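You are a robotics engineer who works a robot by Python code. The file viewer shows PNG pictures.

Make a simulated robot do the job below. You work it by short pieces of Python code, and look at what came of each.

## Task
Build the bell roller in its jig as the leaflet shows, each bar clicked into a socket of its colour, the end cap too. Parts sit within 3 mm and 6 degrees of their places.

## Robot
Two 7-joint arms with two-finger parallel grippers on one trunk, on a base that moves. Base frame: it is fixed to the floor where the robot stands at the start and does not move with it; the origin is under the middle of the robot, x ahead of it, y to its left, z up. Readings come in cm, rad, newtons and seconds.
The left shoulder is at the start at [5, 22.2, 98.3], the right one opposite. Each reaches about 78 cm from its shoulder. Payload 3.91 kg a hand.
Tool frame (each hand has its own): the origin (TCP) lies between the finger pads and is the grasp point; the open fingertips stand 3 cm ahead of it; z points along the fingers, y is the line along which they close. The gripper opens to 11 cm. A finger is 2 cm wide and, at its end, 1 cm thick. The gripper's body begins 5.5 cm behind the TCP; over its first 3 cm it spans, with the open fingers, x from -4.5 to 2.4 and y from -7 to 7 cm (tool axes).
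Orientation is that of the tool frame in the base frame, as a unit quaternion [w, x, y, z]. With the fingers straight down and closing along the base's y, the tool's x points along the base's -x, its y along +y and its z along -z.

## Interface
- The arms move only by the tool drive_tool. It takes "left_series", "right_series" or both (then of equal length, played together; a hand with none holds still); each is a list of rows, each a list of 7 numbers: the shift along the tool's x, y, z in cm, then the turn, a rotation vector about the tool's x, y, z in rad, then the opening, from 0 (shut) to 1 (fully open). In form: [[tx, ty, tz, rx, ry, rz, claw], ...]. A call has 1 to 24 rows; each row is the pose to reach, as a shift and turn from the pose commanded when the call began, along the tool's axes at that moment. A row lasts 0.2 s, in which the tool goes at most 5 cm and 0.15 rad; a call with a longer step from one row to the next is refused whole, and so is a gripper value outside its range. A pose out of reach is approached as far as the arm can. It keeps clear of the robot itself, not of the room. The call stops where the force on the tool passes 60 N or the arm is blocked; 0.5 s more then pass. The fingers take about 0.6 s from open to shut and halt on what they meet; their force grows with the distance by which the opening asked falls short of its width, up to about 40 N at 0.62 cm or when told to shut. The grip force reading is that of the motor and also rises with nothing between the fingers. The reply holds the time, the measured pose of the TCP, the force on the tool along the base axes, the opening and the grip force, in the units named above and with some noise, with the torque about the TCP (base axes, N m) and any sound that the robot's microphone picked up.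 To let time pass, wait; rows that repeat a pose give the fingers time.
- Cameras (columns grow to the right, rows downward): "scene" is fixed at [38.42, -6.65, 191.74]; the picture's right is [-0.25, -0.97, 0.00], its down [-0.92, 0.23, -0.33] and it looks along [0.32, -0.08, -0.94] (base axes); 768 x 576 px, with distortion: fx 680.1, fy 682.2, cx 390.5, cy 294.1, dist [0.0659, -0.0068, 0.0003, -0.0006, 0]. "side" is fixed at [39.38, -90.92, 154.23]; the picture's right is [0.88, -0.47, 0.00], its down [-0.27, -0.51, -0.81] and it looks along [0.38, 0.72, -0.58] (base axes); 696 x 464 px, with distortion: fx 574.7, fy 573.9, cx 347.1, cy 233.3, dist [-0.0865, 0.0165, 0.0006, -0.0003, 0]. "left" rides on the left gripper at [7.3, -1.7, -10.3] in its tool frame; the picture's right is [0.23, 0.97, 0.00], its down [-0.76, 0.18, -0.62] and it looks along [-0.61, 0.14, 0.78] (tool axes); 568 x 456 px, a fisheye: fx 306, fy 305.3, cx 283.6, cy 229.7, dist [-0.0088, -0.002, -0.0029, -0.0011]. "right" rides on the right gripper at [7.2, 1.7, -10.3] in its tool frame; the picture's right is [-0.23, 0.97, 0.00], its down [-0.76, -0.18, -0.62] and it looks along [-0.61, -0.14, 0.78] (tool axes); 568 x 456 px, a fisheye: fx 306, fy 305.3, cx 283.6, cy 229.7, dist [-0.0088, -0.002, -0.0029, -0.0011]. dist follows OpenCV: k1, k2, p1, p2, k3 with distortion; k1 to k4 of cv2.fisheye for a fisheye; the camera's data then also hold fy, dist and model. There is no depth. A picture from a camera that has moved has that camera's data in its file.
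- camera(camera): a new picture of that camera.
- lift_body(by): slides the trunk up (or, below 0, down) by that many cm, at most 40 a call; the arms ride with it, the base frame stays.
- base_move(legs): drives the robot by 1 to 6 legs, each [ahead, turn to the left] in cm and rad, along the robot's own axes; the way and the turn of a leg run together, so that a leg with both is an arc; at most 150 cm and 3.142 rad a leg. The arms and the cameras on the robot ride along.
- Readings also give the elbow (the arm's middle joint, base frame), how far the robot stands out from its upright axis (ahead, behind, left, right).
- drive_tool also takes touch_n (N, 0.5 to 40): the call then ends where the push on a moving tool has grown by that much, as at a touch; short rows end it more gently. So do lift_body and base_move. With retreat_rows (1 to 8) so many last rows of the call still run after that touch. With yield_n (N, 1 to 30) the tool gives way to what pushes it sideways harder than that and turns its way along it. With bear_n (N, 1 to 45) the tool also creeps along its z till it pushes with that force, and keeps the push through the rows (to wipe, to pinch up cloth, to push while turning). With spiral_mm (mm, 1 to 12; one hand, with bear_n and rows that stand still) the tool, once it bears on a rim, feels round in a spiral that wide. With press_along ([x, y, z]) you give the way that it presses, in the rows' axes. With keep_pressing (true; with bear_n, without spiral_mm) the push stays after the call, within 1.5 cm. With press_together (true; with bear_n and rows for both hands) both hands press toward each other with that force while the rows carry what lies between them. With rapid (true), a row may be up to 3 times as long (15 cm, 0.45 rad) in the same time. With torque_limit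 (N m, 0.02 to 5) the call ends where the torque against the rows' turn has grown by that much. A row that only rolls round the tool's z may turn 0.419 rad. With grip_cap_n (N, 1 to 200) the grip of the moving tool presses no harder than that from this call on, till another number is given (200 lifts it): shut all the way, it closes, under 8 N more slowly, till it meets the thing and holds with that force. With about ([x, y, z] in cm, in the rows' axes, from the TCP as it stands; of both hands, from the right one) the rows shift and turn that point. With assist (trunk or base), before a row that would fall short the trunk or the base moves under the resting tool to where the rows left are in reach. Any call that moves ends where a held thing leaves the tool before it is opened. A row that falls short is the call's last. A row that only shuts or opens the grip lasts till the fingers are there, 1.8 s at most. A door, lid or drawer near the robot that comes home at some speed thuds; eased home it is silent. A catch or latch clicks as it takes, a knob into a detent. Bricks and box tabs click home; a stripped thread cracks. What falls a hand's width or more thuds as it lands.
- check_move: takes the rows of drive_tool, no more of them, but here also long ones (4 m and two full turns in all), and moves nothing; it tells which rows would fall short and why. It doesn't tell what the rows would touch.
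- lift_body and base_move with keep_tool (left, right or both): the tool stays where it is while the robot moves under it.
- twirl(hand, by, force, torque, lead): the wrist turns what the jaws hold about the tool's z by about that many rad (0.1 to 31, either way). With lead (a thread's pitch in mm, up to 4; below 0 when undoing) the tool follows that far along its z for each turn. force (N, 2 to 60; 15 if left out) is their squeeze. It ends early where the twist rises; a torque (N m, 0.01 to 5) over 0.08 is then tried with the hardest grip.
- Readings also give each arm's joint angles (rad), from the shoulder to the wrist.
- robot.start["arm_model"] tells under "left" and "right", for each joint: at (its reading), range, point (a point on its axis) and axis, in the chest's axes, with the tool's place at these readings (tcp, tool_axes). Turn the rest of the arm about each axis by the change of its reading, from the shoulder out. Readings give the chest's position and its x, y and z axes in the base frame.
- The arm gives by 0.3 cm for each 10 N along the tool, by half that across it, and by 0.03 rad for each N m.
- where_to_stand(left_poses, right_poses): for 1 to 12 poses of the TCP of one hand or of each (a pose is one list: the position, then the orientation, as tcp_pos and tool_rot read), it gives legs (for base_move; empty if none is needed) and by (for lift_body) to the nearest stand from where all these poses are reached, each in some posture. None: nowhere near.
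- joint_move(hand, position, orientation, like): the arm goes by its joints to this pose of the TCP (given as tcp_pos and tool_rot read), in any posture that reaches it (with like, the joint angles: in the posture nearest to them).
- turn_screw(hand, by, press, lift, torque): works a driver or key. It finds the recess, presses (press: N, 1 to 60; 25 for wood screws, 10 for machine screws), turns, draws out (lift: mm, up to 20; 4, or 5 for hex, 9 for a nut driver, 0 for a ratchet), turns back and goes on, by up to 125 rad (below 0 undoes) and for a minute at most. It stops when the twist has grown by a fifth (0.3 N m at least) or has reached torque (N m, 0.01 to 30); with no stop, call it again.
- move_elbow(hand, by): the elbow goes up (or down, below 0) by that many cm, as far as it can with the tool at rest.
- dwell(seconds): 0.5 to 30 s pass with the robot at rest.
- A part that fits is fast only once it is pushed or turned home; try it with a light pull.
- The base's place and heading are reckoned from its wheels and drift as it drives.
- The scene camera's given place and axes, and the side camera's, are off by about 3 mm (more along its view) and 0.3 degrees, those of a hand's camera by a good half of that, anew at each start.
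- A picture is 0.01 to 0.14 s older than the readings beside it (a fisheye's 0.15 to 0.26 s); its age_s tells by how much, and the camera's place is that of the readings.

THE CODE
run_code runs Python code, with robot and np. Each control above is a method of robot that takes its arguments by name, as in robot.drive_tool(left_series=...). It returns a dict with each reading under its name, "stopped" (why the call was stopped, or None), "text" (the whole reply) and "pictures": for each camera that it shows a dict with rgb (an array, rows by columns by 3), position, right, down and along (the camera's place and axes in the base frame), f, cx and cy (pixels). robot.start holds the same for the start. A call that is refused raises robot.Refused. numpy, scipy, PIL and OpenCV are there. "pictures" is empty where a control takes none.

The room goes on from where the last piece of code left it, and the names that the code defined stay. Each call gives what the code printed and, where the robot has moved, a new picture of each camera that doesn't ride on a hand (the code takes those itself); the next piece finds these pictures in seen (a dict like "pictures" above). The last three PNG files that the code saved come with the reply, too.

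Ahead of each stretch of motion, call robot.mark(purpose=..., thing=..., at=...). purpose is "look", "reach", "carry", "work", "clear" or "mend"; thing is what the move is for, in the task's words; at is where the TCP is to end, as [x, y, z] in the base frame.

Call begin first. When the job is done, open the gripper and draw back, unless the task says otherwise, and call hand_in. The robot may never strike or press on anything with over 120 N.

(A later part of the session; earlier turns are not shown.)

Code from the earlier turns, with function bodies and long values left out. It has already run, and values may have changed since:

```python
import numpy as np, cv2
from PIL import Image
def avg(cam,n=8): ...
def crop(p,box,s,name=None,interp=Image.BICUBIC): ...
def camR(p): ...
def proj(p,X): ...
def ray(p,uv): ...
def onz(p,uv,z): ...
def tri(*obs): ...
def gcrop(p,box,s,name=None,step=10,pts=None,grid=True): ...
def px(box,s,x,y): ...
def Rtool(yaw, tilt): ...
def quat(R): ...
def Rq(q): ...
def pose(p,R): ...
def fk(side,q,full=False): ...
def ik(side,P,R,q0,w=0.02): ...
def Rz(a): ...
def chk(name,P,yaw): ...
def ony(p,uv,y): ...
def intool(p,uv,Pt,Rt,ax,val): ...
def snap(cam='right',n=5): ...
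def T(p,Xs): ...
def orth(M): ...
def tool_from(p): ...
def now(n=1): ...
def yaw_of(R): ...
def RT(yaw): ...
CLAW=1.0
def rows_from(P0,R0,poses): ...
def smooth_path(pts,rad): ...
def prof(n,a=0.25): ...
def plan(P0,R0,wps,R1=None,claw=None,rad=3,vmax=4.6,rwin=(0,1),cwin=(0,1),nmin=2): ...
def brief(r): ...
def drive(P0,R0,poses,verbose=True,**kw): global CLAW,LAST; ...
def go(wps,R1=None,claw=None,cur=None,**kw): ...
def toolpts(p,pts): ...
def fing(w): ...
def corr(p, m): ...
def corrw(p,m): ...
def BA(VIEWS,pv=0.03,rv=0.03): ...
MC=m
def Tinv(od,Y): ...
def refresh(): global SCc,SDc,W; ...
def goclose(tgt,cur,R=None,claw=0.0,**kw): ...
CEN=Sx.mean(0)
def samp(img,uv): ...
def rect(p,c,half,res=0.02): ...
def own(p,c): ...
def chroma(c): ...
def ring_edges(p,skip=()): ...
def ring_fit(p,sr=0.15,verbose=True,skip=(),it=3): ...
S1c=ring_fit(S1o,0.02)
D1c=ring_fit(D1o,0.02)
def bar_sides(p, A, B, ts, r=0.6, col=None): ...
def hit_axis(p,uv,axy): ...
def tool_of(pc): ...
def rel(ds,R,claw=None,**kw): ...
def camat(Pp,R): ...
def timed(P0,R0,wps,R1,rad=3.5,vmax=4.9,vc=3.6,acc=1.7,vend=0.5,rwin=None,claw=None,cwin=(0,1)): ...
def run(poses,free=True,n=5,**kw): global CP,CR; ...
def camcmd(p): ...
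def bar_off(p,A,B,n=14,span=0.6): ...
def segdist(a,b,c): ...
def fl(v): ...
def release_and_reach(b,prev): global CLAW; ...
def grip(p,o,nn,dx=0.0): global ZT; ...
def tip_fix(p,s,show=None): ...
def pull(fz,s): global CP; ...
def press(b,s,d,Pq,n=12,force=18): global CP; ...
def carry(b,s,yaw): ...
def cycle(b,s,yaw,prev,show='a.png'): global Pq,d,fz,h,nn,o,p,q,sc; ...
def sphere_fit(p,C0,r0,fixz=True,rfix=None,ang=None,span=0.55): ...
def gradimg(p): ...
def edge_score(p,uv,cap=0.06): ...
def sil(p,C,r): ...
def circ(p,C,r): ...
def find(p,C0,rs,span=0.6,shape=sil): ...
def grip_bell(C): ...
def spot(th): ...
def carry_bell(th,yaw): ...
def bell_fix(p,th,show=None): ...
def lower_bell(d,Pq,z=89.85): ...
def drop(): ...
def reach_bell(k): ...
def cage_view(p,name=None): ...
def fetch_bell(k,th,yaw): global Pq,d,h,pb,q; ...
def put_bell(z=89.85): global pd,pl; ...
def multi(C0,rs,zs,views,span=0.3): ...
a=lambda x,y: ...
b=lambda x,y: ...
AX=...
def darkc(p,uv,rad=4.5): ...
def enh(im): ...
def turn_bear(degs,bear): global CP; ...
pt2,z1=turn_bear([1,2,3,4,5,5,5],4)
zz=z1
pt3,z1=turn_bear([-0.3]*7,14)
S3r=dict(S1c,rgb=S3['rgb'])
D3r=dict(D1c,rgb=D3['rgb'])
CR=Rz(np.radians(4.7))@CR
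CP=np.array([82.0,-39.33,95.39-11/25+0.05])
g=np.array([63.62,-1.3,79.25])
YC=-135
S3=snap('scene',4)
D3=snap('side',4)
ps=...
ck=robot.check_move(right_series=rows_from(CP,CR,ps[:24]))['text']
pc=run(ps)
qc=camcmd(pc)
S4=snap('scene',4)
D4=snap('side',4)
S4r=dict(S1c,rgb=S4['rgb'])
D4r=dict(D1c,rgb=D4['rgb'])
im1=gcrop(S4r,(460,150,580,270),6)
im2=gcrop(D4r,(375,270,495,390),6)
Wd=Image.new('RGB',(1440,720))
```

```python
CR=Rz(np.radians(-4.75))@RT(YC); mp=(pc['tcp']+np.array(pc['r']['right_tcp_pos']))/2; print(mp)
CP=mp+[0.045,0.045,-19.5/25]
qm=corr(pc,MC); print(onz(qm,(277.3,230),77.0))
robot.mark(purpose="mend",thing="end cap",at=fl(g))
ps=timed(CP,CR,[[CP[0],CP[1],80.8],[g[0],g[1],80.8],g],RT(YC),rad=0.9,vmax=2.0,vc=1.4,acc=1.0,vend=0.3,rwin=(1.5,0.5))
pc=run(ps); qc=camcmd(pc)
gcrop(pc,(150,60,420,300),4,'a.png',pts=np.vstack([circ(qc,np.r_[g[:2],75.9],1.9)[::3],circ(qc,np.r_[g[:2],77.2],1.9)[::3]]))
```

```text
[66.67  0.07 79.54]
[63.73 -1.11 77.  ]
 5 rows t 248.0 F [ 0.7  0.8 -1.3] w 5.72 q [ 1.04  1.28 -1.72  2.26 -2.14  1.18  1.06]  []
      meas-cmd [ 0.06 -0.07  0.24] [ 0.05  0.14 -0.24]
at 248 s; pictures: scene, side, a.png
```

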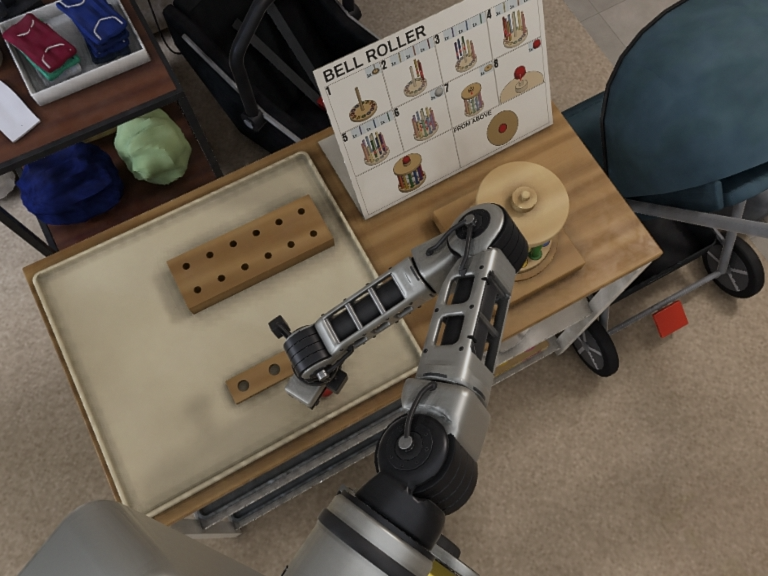

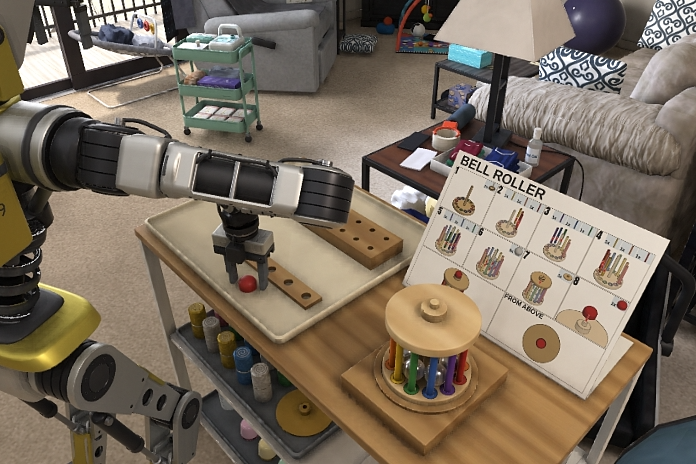

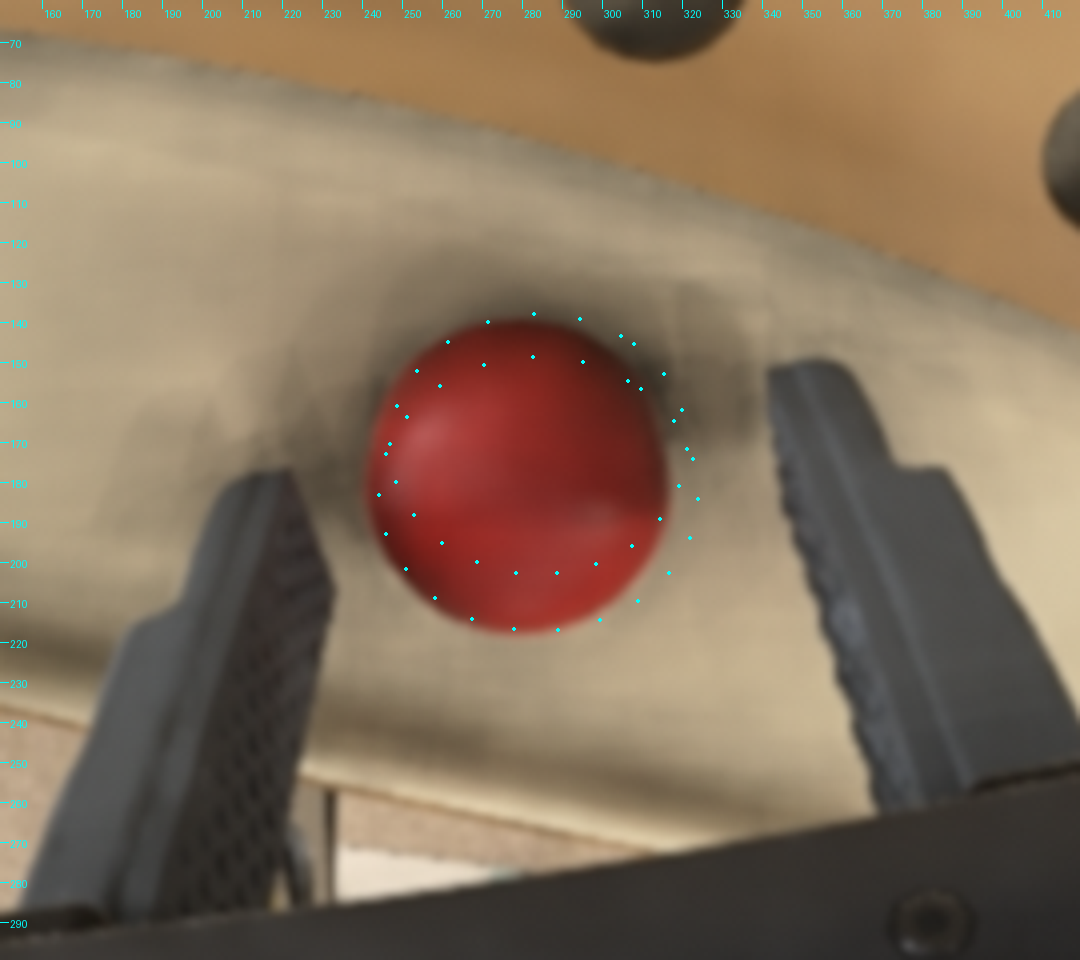

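```python
robot.mark(purpose="reach",thing="end cap",at=fl(g))
t=CP+CR@[0,-0.27,0.3]
pg=run([(t,CR,CLAW),(t,CR,0.0)],free=False); print(pg['r']['right_grip_force']); assert 3.2<pg['r']['right_gripper_width']<4.0
ZG=np.mean([pg['tcp'][2],pg['r']['right_tcp_pos'][2]]); print('grip z',ZG); CP[2]=0.5*(CP[2]+ZG+0.05)
hz=94.8+1.7+(ZG-75.9)
robot.mark(purpose="carry",thing="end cap",at=fl([CEN[0],CEN[1],hz]))
a_=np.array([CP[0],CP[1],86.5]); e=np.array([82.0,-39.45,hz]); mid=a_+0.5*(e-a_); mid[2]=hz+0.5
ps=timed(CP,CR,[a_,mid,e],RT(-115),rad=[4,7],vc=4.0,acc=1.4,rwin=(4,3))
ck=robot.check_move(right_series=rows_from(CP,CR,ps[:24]))['text']; print(len(ps),ck); assert ck.startswith('every')
hc=run(ps)
gcrop(hc,(100,0,470,300),3.5,'a.png',step=20)
S3=snap('scene',5); D3=snap('side',5)
S3r=dict(S1c,rgb=S3['rgb']); D3r=dict(D1c,rgb=D3['rgb'])
im1=gcrop(S3r,(495,155,565,225),10); im2=gcrop(D3r,(400,260,470,330),10); Wd=Image.new('RGB',(1400,700)); Wd.paste(im1,(0,0)); Wd.paste(im2,(700,0)); Wd.save('b.png')
```

```text
2 rows t 249.1 F [ 0.4 -0.1  0.7] w 3.7 q [ 1.03  1.27 -1.72  2.26 -2.15  1.18  1.07]  []
      meas-cmd [ 0.   -0.05  0.28] [ 0.05  0.19 -0.21]
40.1
grip z 79.27884035661167
15 every row is in reach
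15 rows t 252.5 F [ 0.1 -0.4 -0.2] w 3.7 q [ 1.43  2.06 -1.43  1.42 -1.51  1.6  -1.03]  []
      meas-cmd [-0.2  -0.05 -0.05] [ 0.17  0.19 -0.14]
at 253 s; pictures: scene, side, a.png, b.png
```

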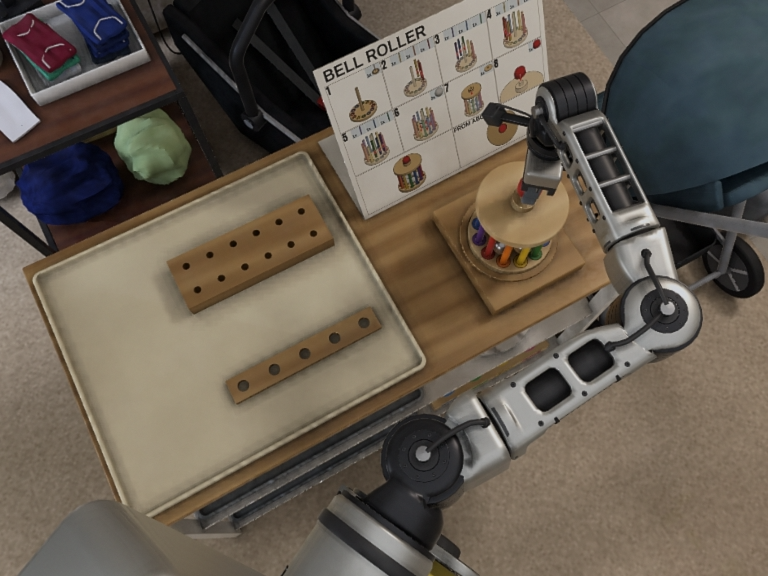

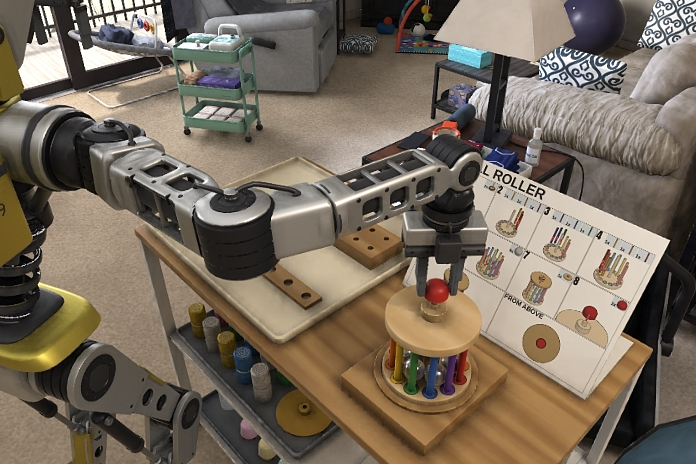

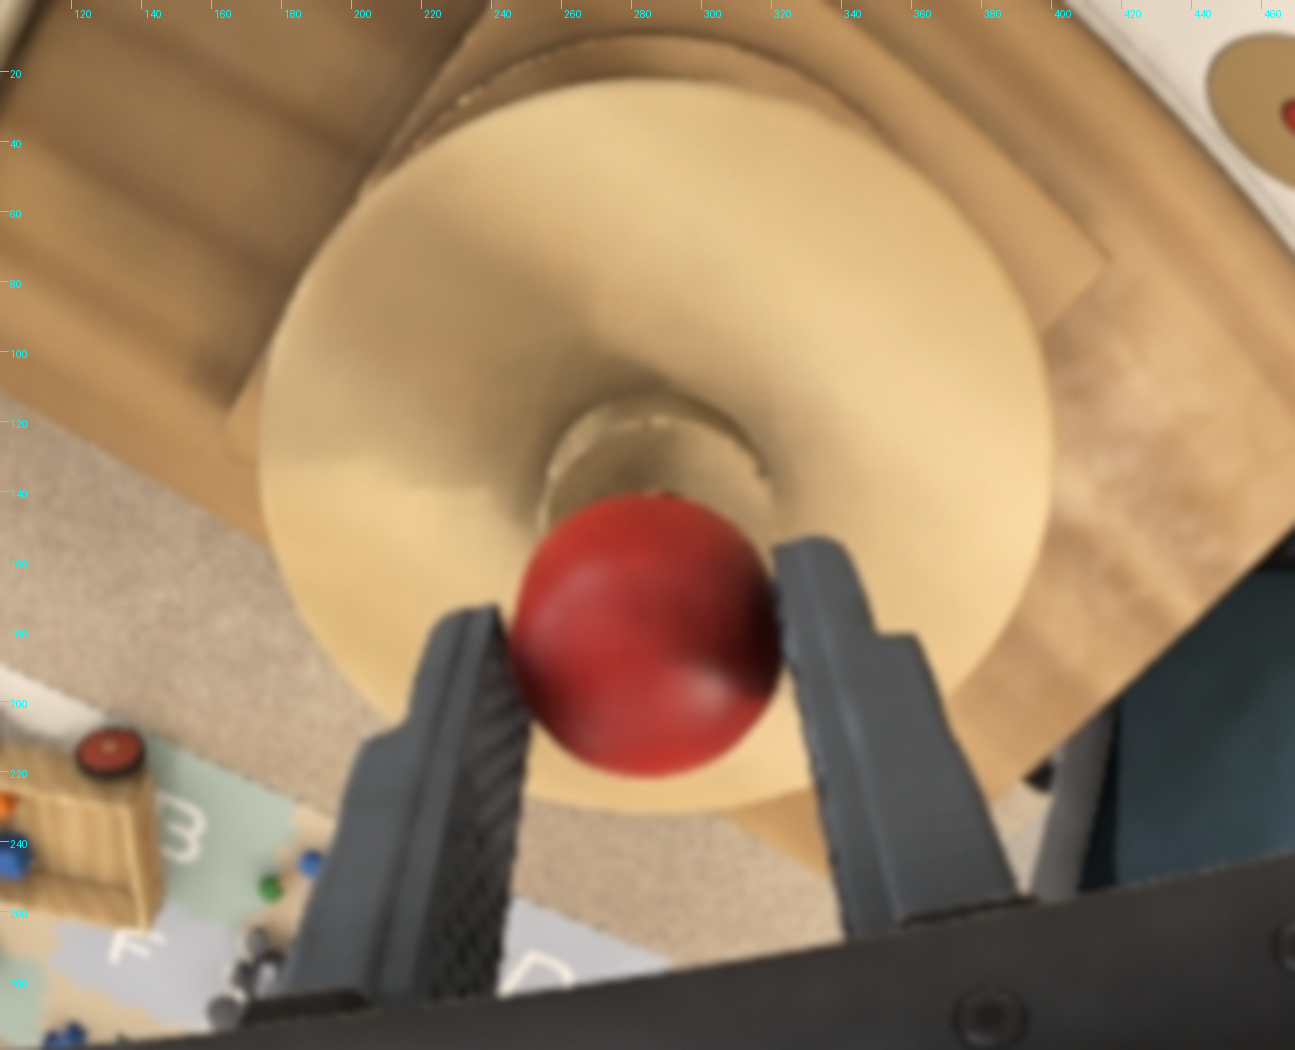

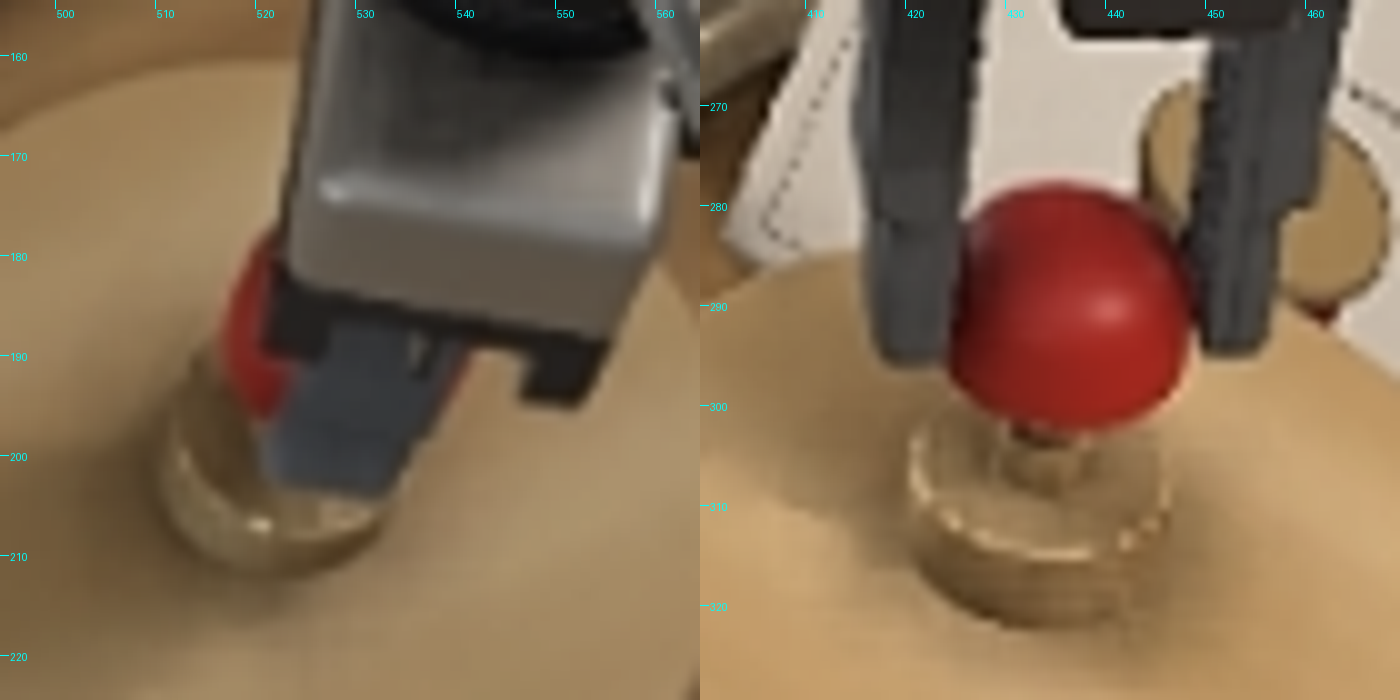

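```python
qc=camcmd(hc); zc=np.mean([hc['tcp'][2],hc['r']['right_tcp_pos'][2]]); print(CP,zc)
for z in (91.9,92.05,92.2):
    s_,Cd2,rd2=find(qc,np.r_[CEN[:2],z],[7.3,7.35,7.4,7.45,7.5],span=0.42,shape=circ); print(z,'disc',s_,Cd2,rd2)
s_,Cd2,rd2=find(qc,np.r_[CEN[:2],92.05],[7.3,7.35,7.4,7.45,7.5],span=0.42,shape=circ)
# cap: near half of its lower rim and its sides
def halfc(p,C,r):
    a0=np.arctan2(*(p['position']-C)[[1,0]]); aa=a0+np.linspace(-1.1,1.1,40); return proj(p,C+r*np.c_[np.cos(aa),np.sin(aa),0*aa])
zb=CP[2]-(ZG-75.9)
s_,Cc,rc=find(qc,np.r_[CP[:2],zb],[1.8],span=0.3,shape=halfc); print('cap',s_,Cc,CR.T@(Cc-CP))
s_,Cc2,rc=find(qc,np.r_[CP[:2],zb],[1.87],span=0.3,shape=halfc); print('cap',s_,Cc2,CR.T@(Cc2-CP))
s_,Cs,rs_=find(qc,np.r_[CP[:2],zb+1.05],[1.85,1.9,1.95],span=0.3); print('cap as ball',s_,Cs,rs_,CR.T@(Cs-CP))
# the same fits on the tray pictures, where the cap's place is known from above
print('axle in side/scene',tri((S4r,px((460,150),6,396,266)),(D4r,px((375,270),6,1077-720,191))))
print('cap side view offset',onz(D3r,px((400,260),10,1070-700,305),zb+1.0)-AX)
gcrop(hc,(150,0,420,250),4.5,'a.png',step=20,pts=np.vstack([circ(qc,Cd2,rd2),halfc(qc,Cc,1.8)[::3],circ(qc,np.r_[Cd2[:2],93.62],1.97)[::2]]))
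```

```text
[ 81.96 -39.46  99.87] 99.83374578007943
91.9 disc 0.62399234504618 [ 82.02 -39.63  91.9 ] 7.5
92.05 disc 0.6446193081581189 [ 82.08 -39.59  92.05] 7.5
92.2 disc 0.6408090000747733 [ 82.1  -39.55  92.2 ] 7.45
cap 0.8792411847865278 [ 82.02 -39.54  96.49] [-0.05  0.09  3.38]
cap 0.8801302191672793 [ 81.94 -39.6   96.49] [-0.14  0.04  3.38]
cap as ball 0.943950932638334 [ 82.   -39.32  97.54] 1.9 [ 0.14 -0.02  2.33]
axle in side/scene (array([ 81.98, -39.55,  94.79]), [array([-0.  ,  0.11]), array([ 0.1 , -0.06])])
cap side view offset [-0.18 -0.44  2.68]
at 253 s; pictures: a.png
```

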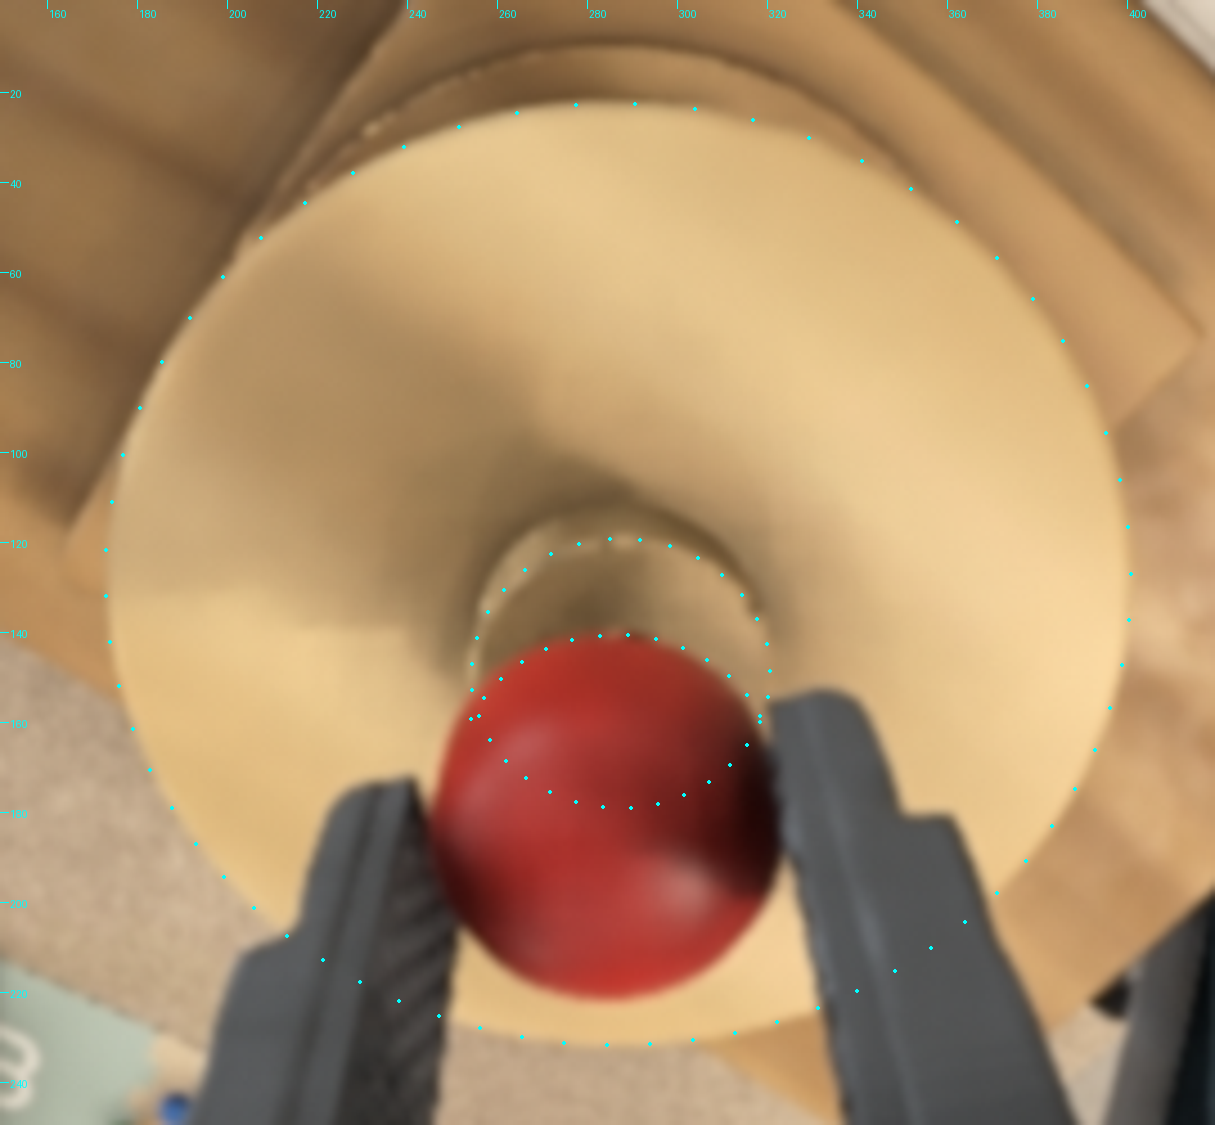

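```python
hc2=now(6); print(hc2['tcp'],hc['tcp']); qc=camcmd(hc2)
s_,Cd2,rd2=find(qc,np.r_[CEN[:2],92.1],[7.4,7.45,7.5],span=0.42,shape=circ); print('disc',s_,Cd2,rd2,CR.T@(Cd2-CP))
D3=snap('side',6); D3r=dict(D1c,rgb=D3['rgb'])
vert=proj(D3r,[np.r_[AX[:2],z] for z in np.arange(92,101,0.5)])
gcrop(D3r,(410,265,462,330),14,'b.png',pts=vert)
gcrop(hc2,(150,0,420,250),4.5,'a.png',step=20,pts=np.vstack([circ(qc,Cd2,rd2),proj(qc,[CP+CR@[0,0,z] for z in (1,2,3,4,5,6,7,8)])]))
```

```text
[ 81.7  -39.48  99.91] [ 81.7  -39.48  99.91]
disc 0.6404181683802987 [ 82.1  -39.59  92.1 ] 7.45 [-0.06  0.19  7.77]
at 253 s; pictures: b.png, a.png
```

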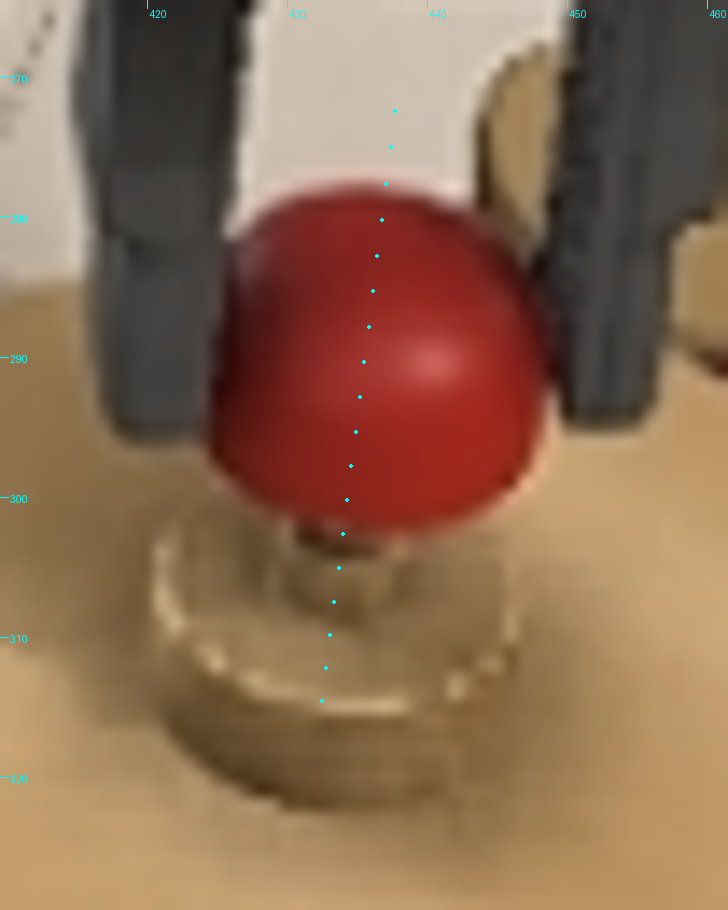

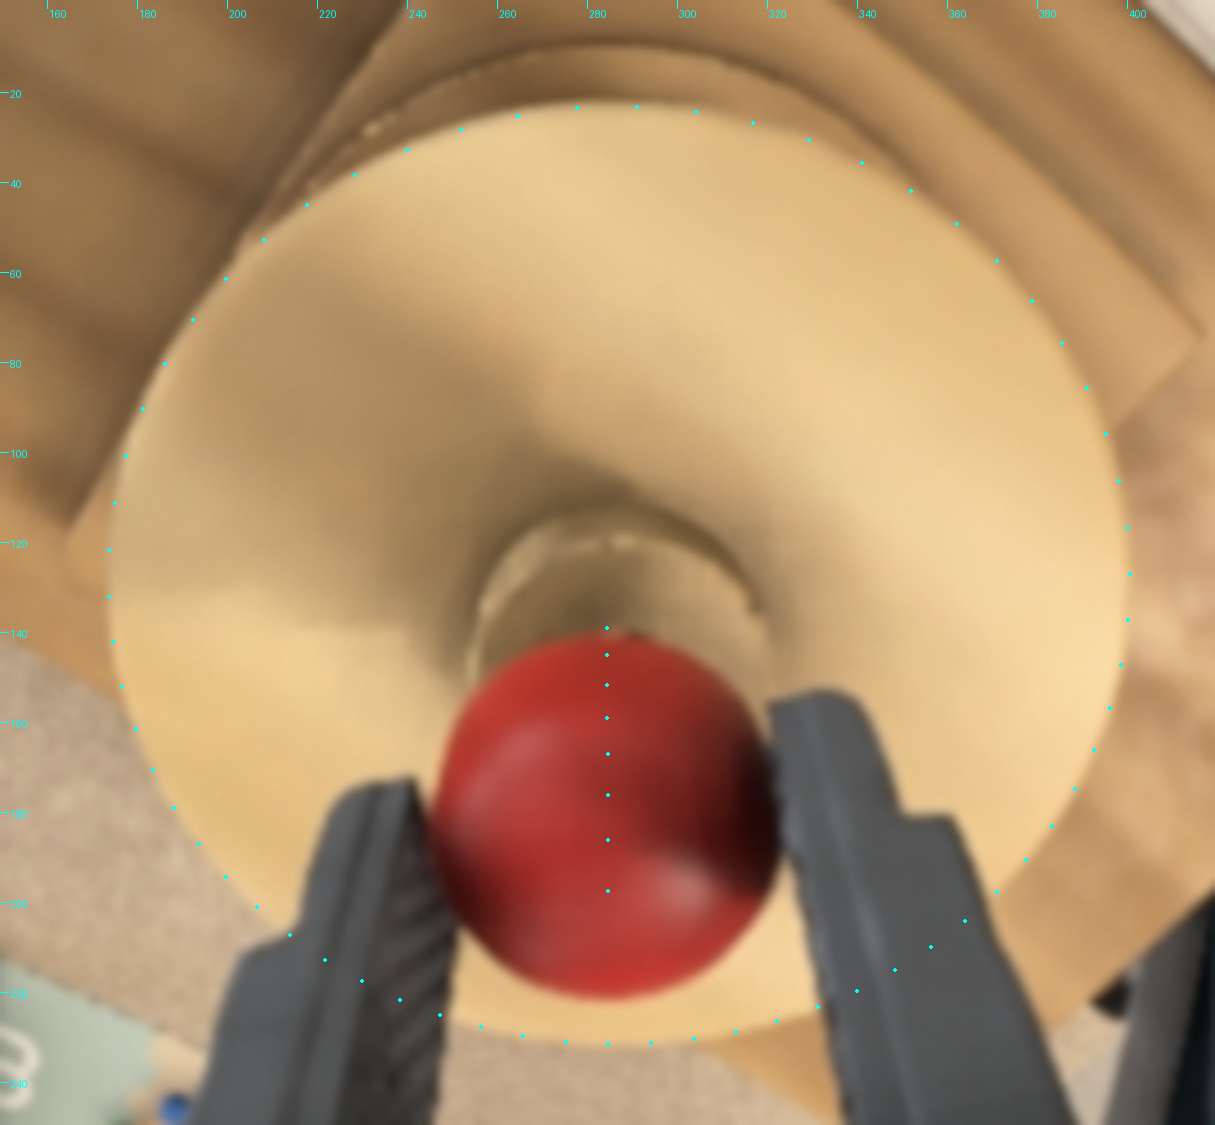

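```python
robot.mark(purpose="work",thing="end cap",at=fl([CEN[0],CEN[1],97.0]))
t=CP+CR@[-0.04,0.03,0]; CP0=t.copy(); z_h=zc
ps=[(t+[0,0,-z],CR,0.0) for z in (0.5,1.0,1.5,1.9,2.3,2.7,3.1,3.4)]
pt_=run(ps,free=False,touch_n=5); print(brief(pt_['r']))
zz=np.mean([pt_['tcp'][2],pt_['r']['right_tcp_pos'][2]]); print('sank',z_h-zz)
CP=CP0+[0,0,zz-z_h]
D3=snap('side',4); D3r=dict(D1c,rgb=D3['rgb'])
gcrop(D3r,(410,265,462,330),14,'b.png',pts=vert); gcrop(pt_,(150,0,420,250),3,'a.png',step=20)
```

```text
8 rows t 254.2 F [-0.3  1.4 -0.4] w 3.7 q [ 1.43  2.06 -1.48  1.42 -1.5   1.54 -1.03] STOP stopped in row 6 (right hand): the force on the tool changed by as much as was asked; the commanded pose now lies on the row's line, as far along as the tool got []
      meas-cmd [0.07 0.1  1.58] [ 0.3   0.11 -0.11]
t: 254.2 | right_tcp_pos: [82.03, -39.36, 98.03] | right_force: [-0.3, 1.4, -0.4] | right_moment: [0.06, 0.01, -0.01] | right_gripper_width: 3.7 | right_grip_force: 40.0 | right_joint angles: [1.429, 2.056, -1.484, 1.419, -1.496, 1.545, -1.033] | right joints allow a turn about the tool's z of: [4.014, -1.92] | stopped in row 6 (right hand): the force on the tool changed by as much as was asked; the commanded pose now lies on the row's line, as far along as the tool got
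sank 1.7811285119288414
at 254 s; pictures: scene, side, b.png, a.png
```

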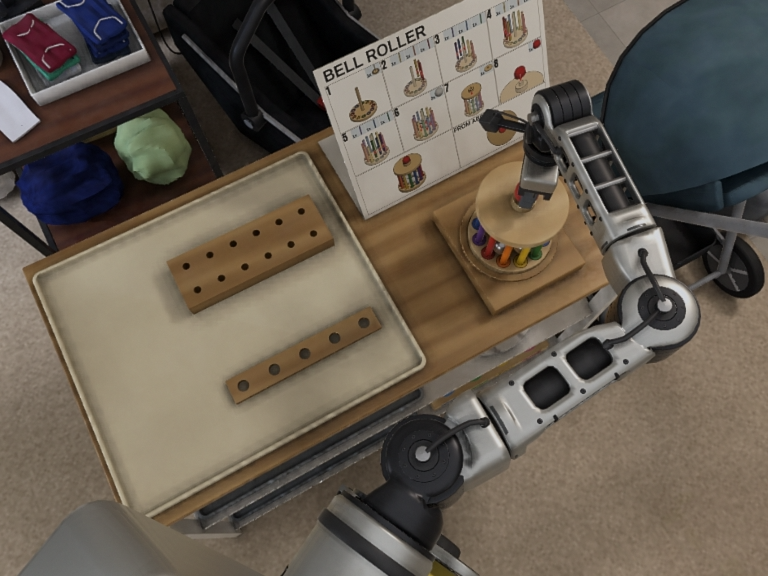

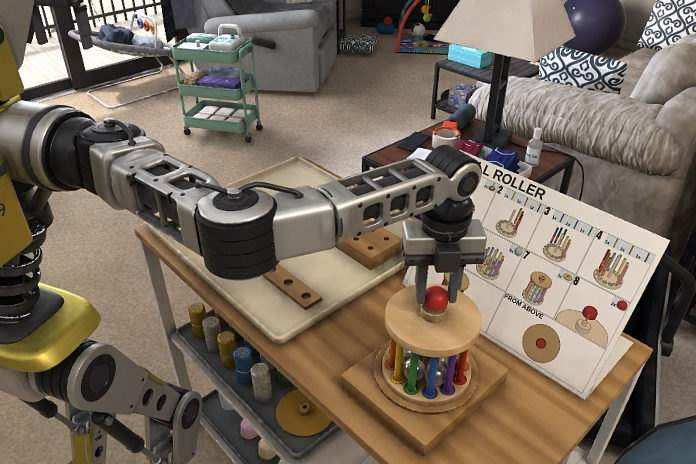

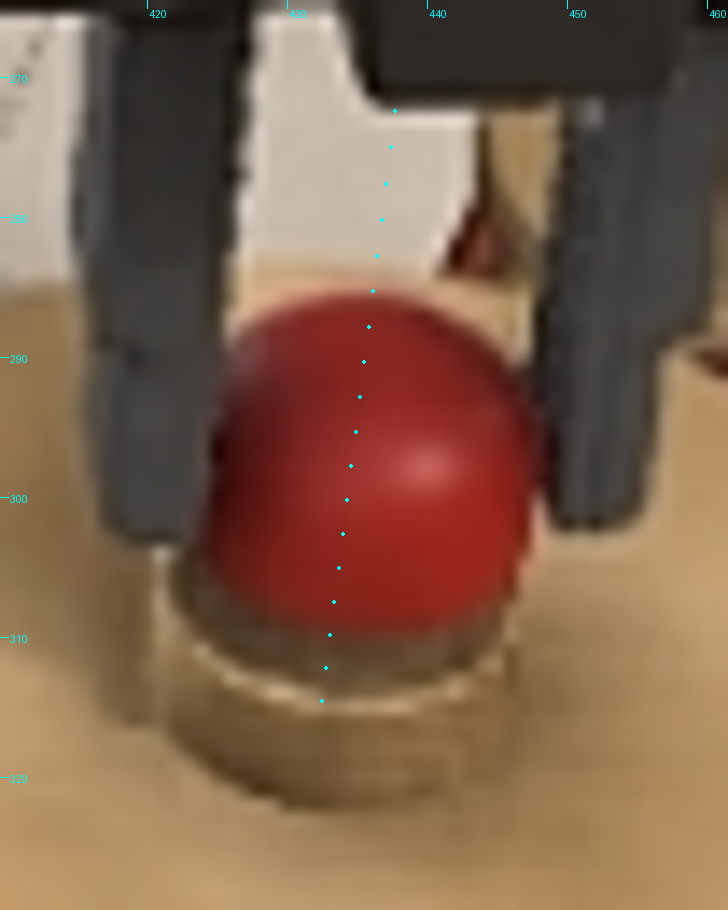

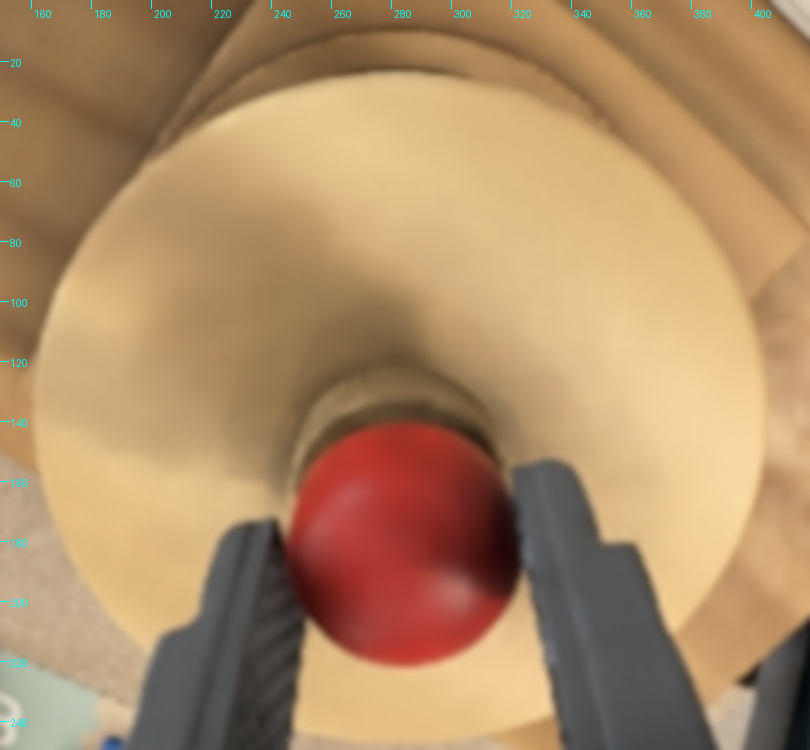

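```python
t=CP+CR@[0.02,-0.12,0]
pp_=run([(t,CR,0.0)]*8,free=False,bear_n=20); print(brief(pp_['r']))
z1=np.mean([pp_['tcp'][2],pp_['r']['right_tcp_pos'][2]]); print('sank',zz-z1)
D3=snap('side',4); D3r=dict(D1c,rgb=D3['rgb'])
gcrop(D3r,(410,265,462,330),14,'b.png',pts=vert); gcrop(pp_,(150,0,420,250),3,'a.png',step=20)
```

```text
8 rows t 255.9 F [-0.07  0.76 12.62] w 3.7 q [ 1.43  2.06 -1.52  1.42 -1.49  1.51 -1.03]  ['heard: snap']
      meas-cmd [ 0.09  0.09 -0.84] [ 0.17 -0.28 -0.14]
t: 255.9 | right_tcp_pos: [81.95, -39.33, 97.24] | right_force: [-0.3, -1.1, 20.3] | right_mean force: [-0.07, 0.76, 12.62] | right_moment: [0.01, 0.16, 0.03] | right_gripper_width: 3.7 | right_grip_force: 39.7 | right_joint angles: [1.429, 2.056, -1.518, 1.422, -1.489, 1.506, -1.031] | right joints allow a turn about the tool's z of: [4.014, -1.92] | heard: snap
sank 0.8019274350800458
at 256 s; pictures: scene, side, b.png, a.png
```

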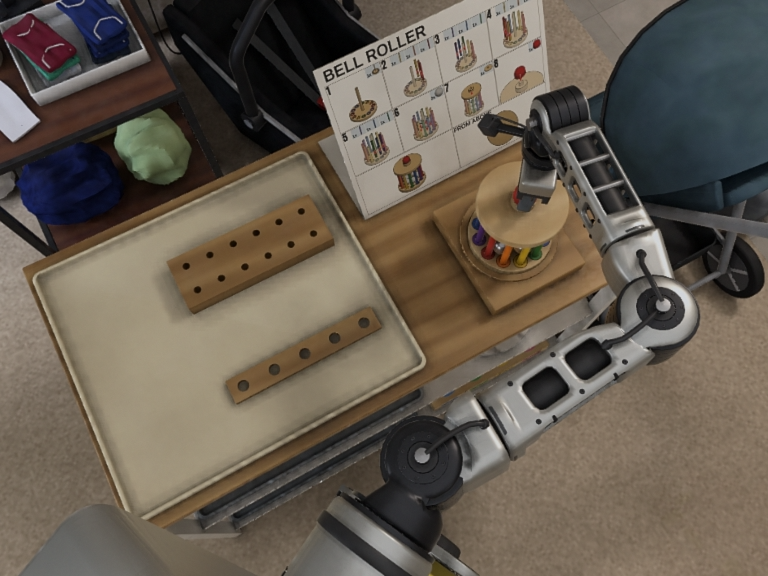

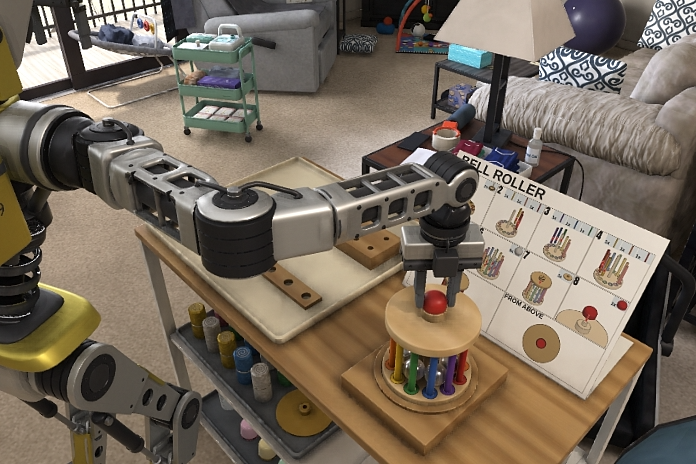

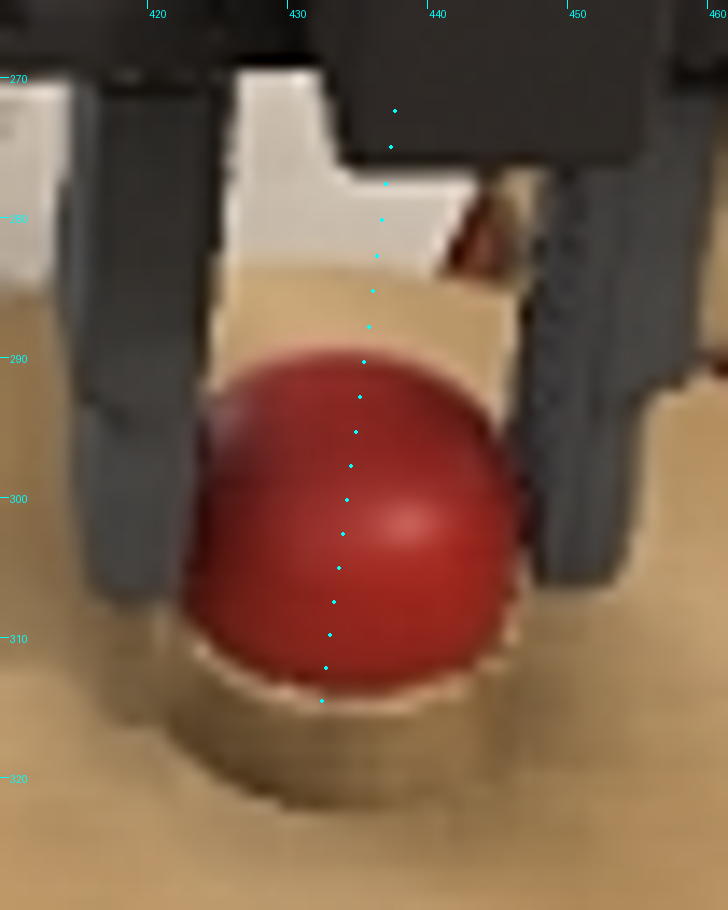

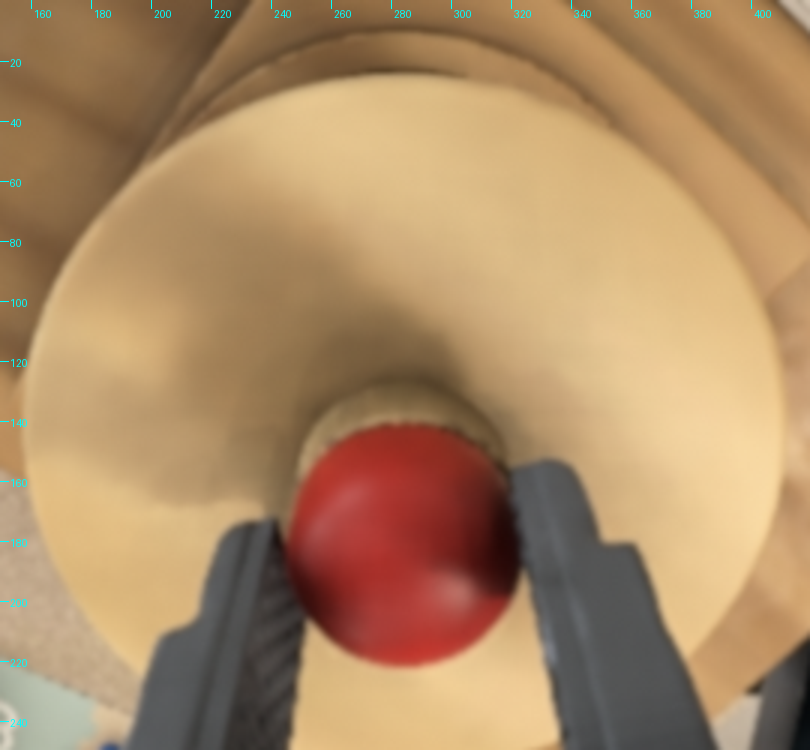

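```python
CP=np.array([CP[0],CP[1],z1-20/25])
pu=run([(CP+[0,0,0.97*k],CR,0.0) for k in(0.6,1,1,1)],free=False); f=pu['r']['right_mean force'][2]
z2=np.mean([pu['tcp'][2],pu['r']['right_tcp_pos'][2]]); print('pull',f,'rose',z2-z1)
assert f<-1.0 and z2-z1<0.35
e=np.array([70.0,-14.0,110.0])
robot.mark(purpose="clear",thing="end cap",at=fl(e))
run([(CP,CR,0.55)],free=False,n=1)
ps=timed(CP,CR,[[CP[0],CP[1],106.0],e],RT(-95),rad=5,vc=4.0,acc=1.3,rwin=(6,1),claw=1.0,cwin=(0.2,0.9))
ck=robot.check_move(right_series=rows_from(CP,CR,ps))['text']; print(ck); assert ck.startswith('every')
pe=run(ps)
S5=snap('scene',8); D5=snap('side',8); S5r=dict(S1c,rgb=S5['rgb']); D5r=dict(D1c,rgb=D5['rgb'])
im1=gcrop(S5r,(450,150,590,290),5.5,grid=False); im2=gcrop(D5r,(360,275,500,415),5.5,grid=False); Wd=Image.new('RGB',(1540,770)); Wd.paste(im1,(0,0)); Wd.paste(im2,(770,0)); Wd.save('b.png')
gcrop(pe,(0,0,568,330),2.4,'a.png',grid=False)
```

```text
4 rows t 256.9 F [ 0.35  3.03 -0.54] w 3.7 q [ 1.42  2.06 -1.51  1.43 -1.49  1.51 -1.03]  []
      meas-cmd [ 0.03  0.12 -0.17] [ 0.17  0.06 -0.04]
pull -0.54 rose -0.0009202858818895265
Traceback (most recent call last):
  File "code63", line 5, in <module>
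    assert f<-1.0 and z2-z1<0.35
           ^^^^^^^^^^^^^^^^^^^^^
AssertionError
at 257 s; pictures: scene, side
```

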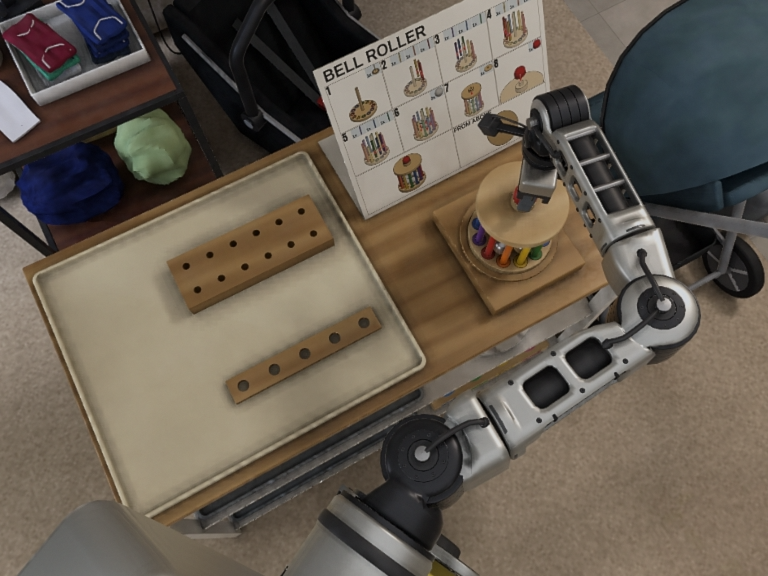

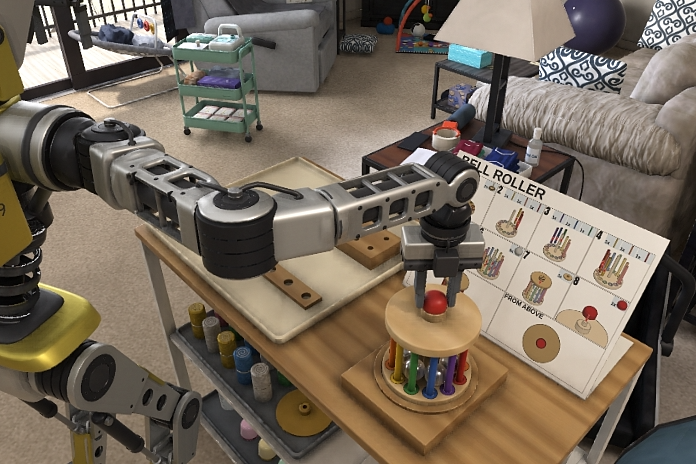

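```python
robot.mark(purpose="work",thing="end cap",at=fl(CP))
pu=run([(CP+[0,0.05,0.16],CR,0.0)]*3,free=False); f=pu['r']['right_mean force'][2]
z2=np.mean([pu['tcp'][2],pu['r']['right_tcp_pos'][2]]); print('pull',f,'rose',z2-z1)
assert f<-1.5 and z2-z1<0.35
e=np.array([70.0,-14.0,110.0])
robot.mark(purpose="clear",thing="end cap",at=fl(e))
run([(CP,CR,0.55)],free=False,n=1)
ps=timed(CP,CR,[[CP[0],CP[1],106.0],e],RT(-95),rad=5,vc=4.0,acc=1.3,rwin=(6,1),claw=1.0,cwin=(0.2,0.9))
ck=robot.check_move(right_series=rows_from(CP,CR,ps))['text']; print(ck); assert ck.startswith('every')
pe=run(ps)
S5=snap('scene',8); D5=snap('side',8); S5r=dict(S1c,rgb=S5['rgb']); D5r=dict(D1c,rgb=D5['rgb'])
im1=gcrop(S5r,(450,150,590,290),5.5,grid=False); im2=gcrop(D5r,(360,275,500,415),5.5,grid=False); Wd=Image.new('RGB',(1540,770)); Wd.paste(im1,(0,0)); Wd.paste(im2,(770,0)); Wd.save('b.png')
gcrop(pe,(0,0,568,330),2.4,'a.png',grid=False)
```

```text
3 rows t 257.6 F [-0.57  1.14 -4.57] w 3.7 q [ 1.42  2.06 -1.51  1.43 -1.49  1.51 -1.03]  []
      meas-cmd [ 0.09 -0.06 -0.33] [0.15 0.13 0.  ]
pull -4.57 rose -0.0012061279110042733
 1 rows t 259.1 F [-0.27  0.53 -0.58] w 6.09 q [ 1.42  2.06 -1.51  1.43 -1.49  1.51 -1.03]  []
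      meas-cmd [ 0.1  -0.04 -0.34] [ 0.1   0.05 -0.1 ]
every row is in reach
11 rows t 261.6 F [0.7 0.7 0.4] w 10.97 q [ 1.05  1.97 -0.66  2.23 -1.15  1.77 -0.35]  []
      meas-cmd [-0.05  0.12  0.05] [-0.05  0.23  0.04]
at 262 s; pictures: scene, side, b.png, a.png
```

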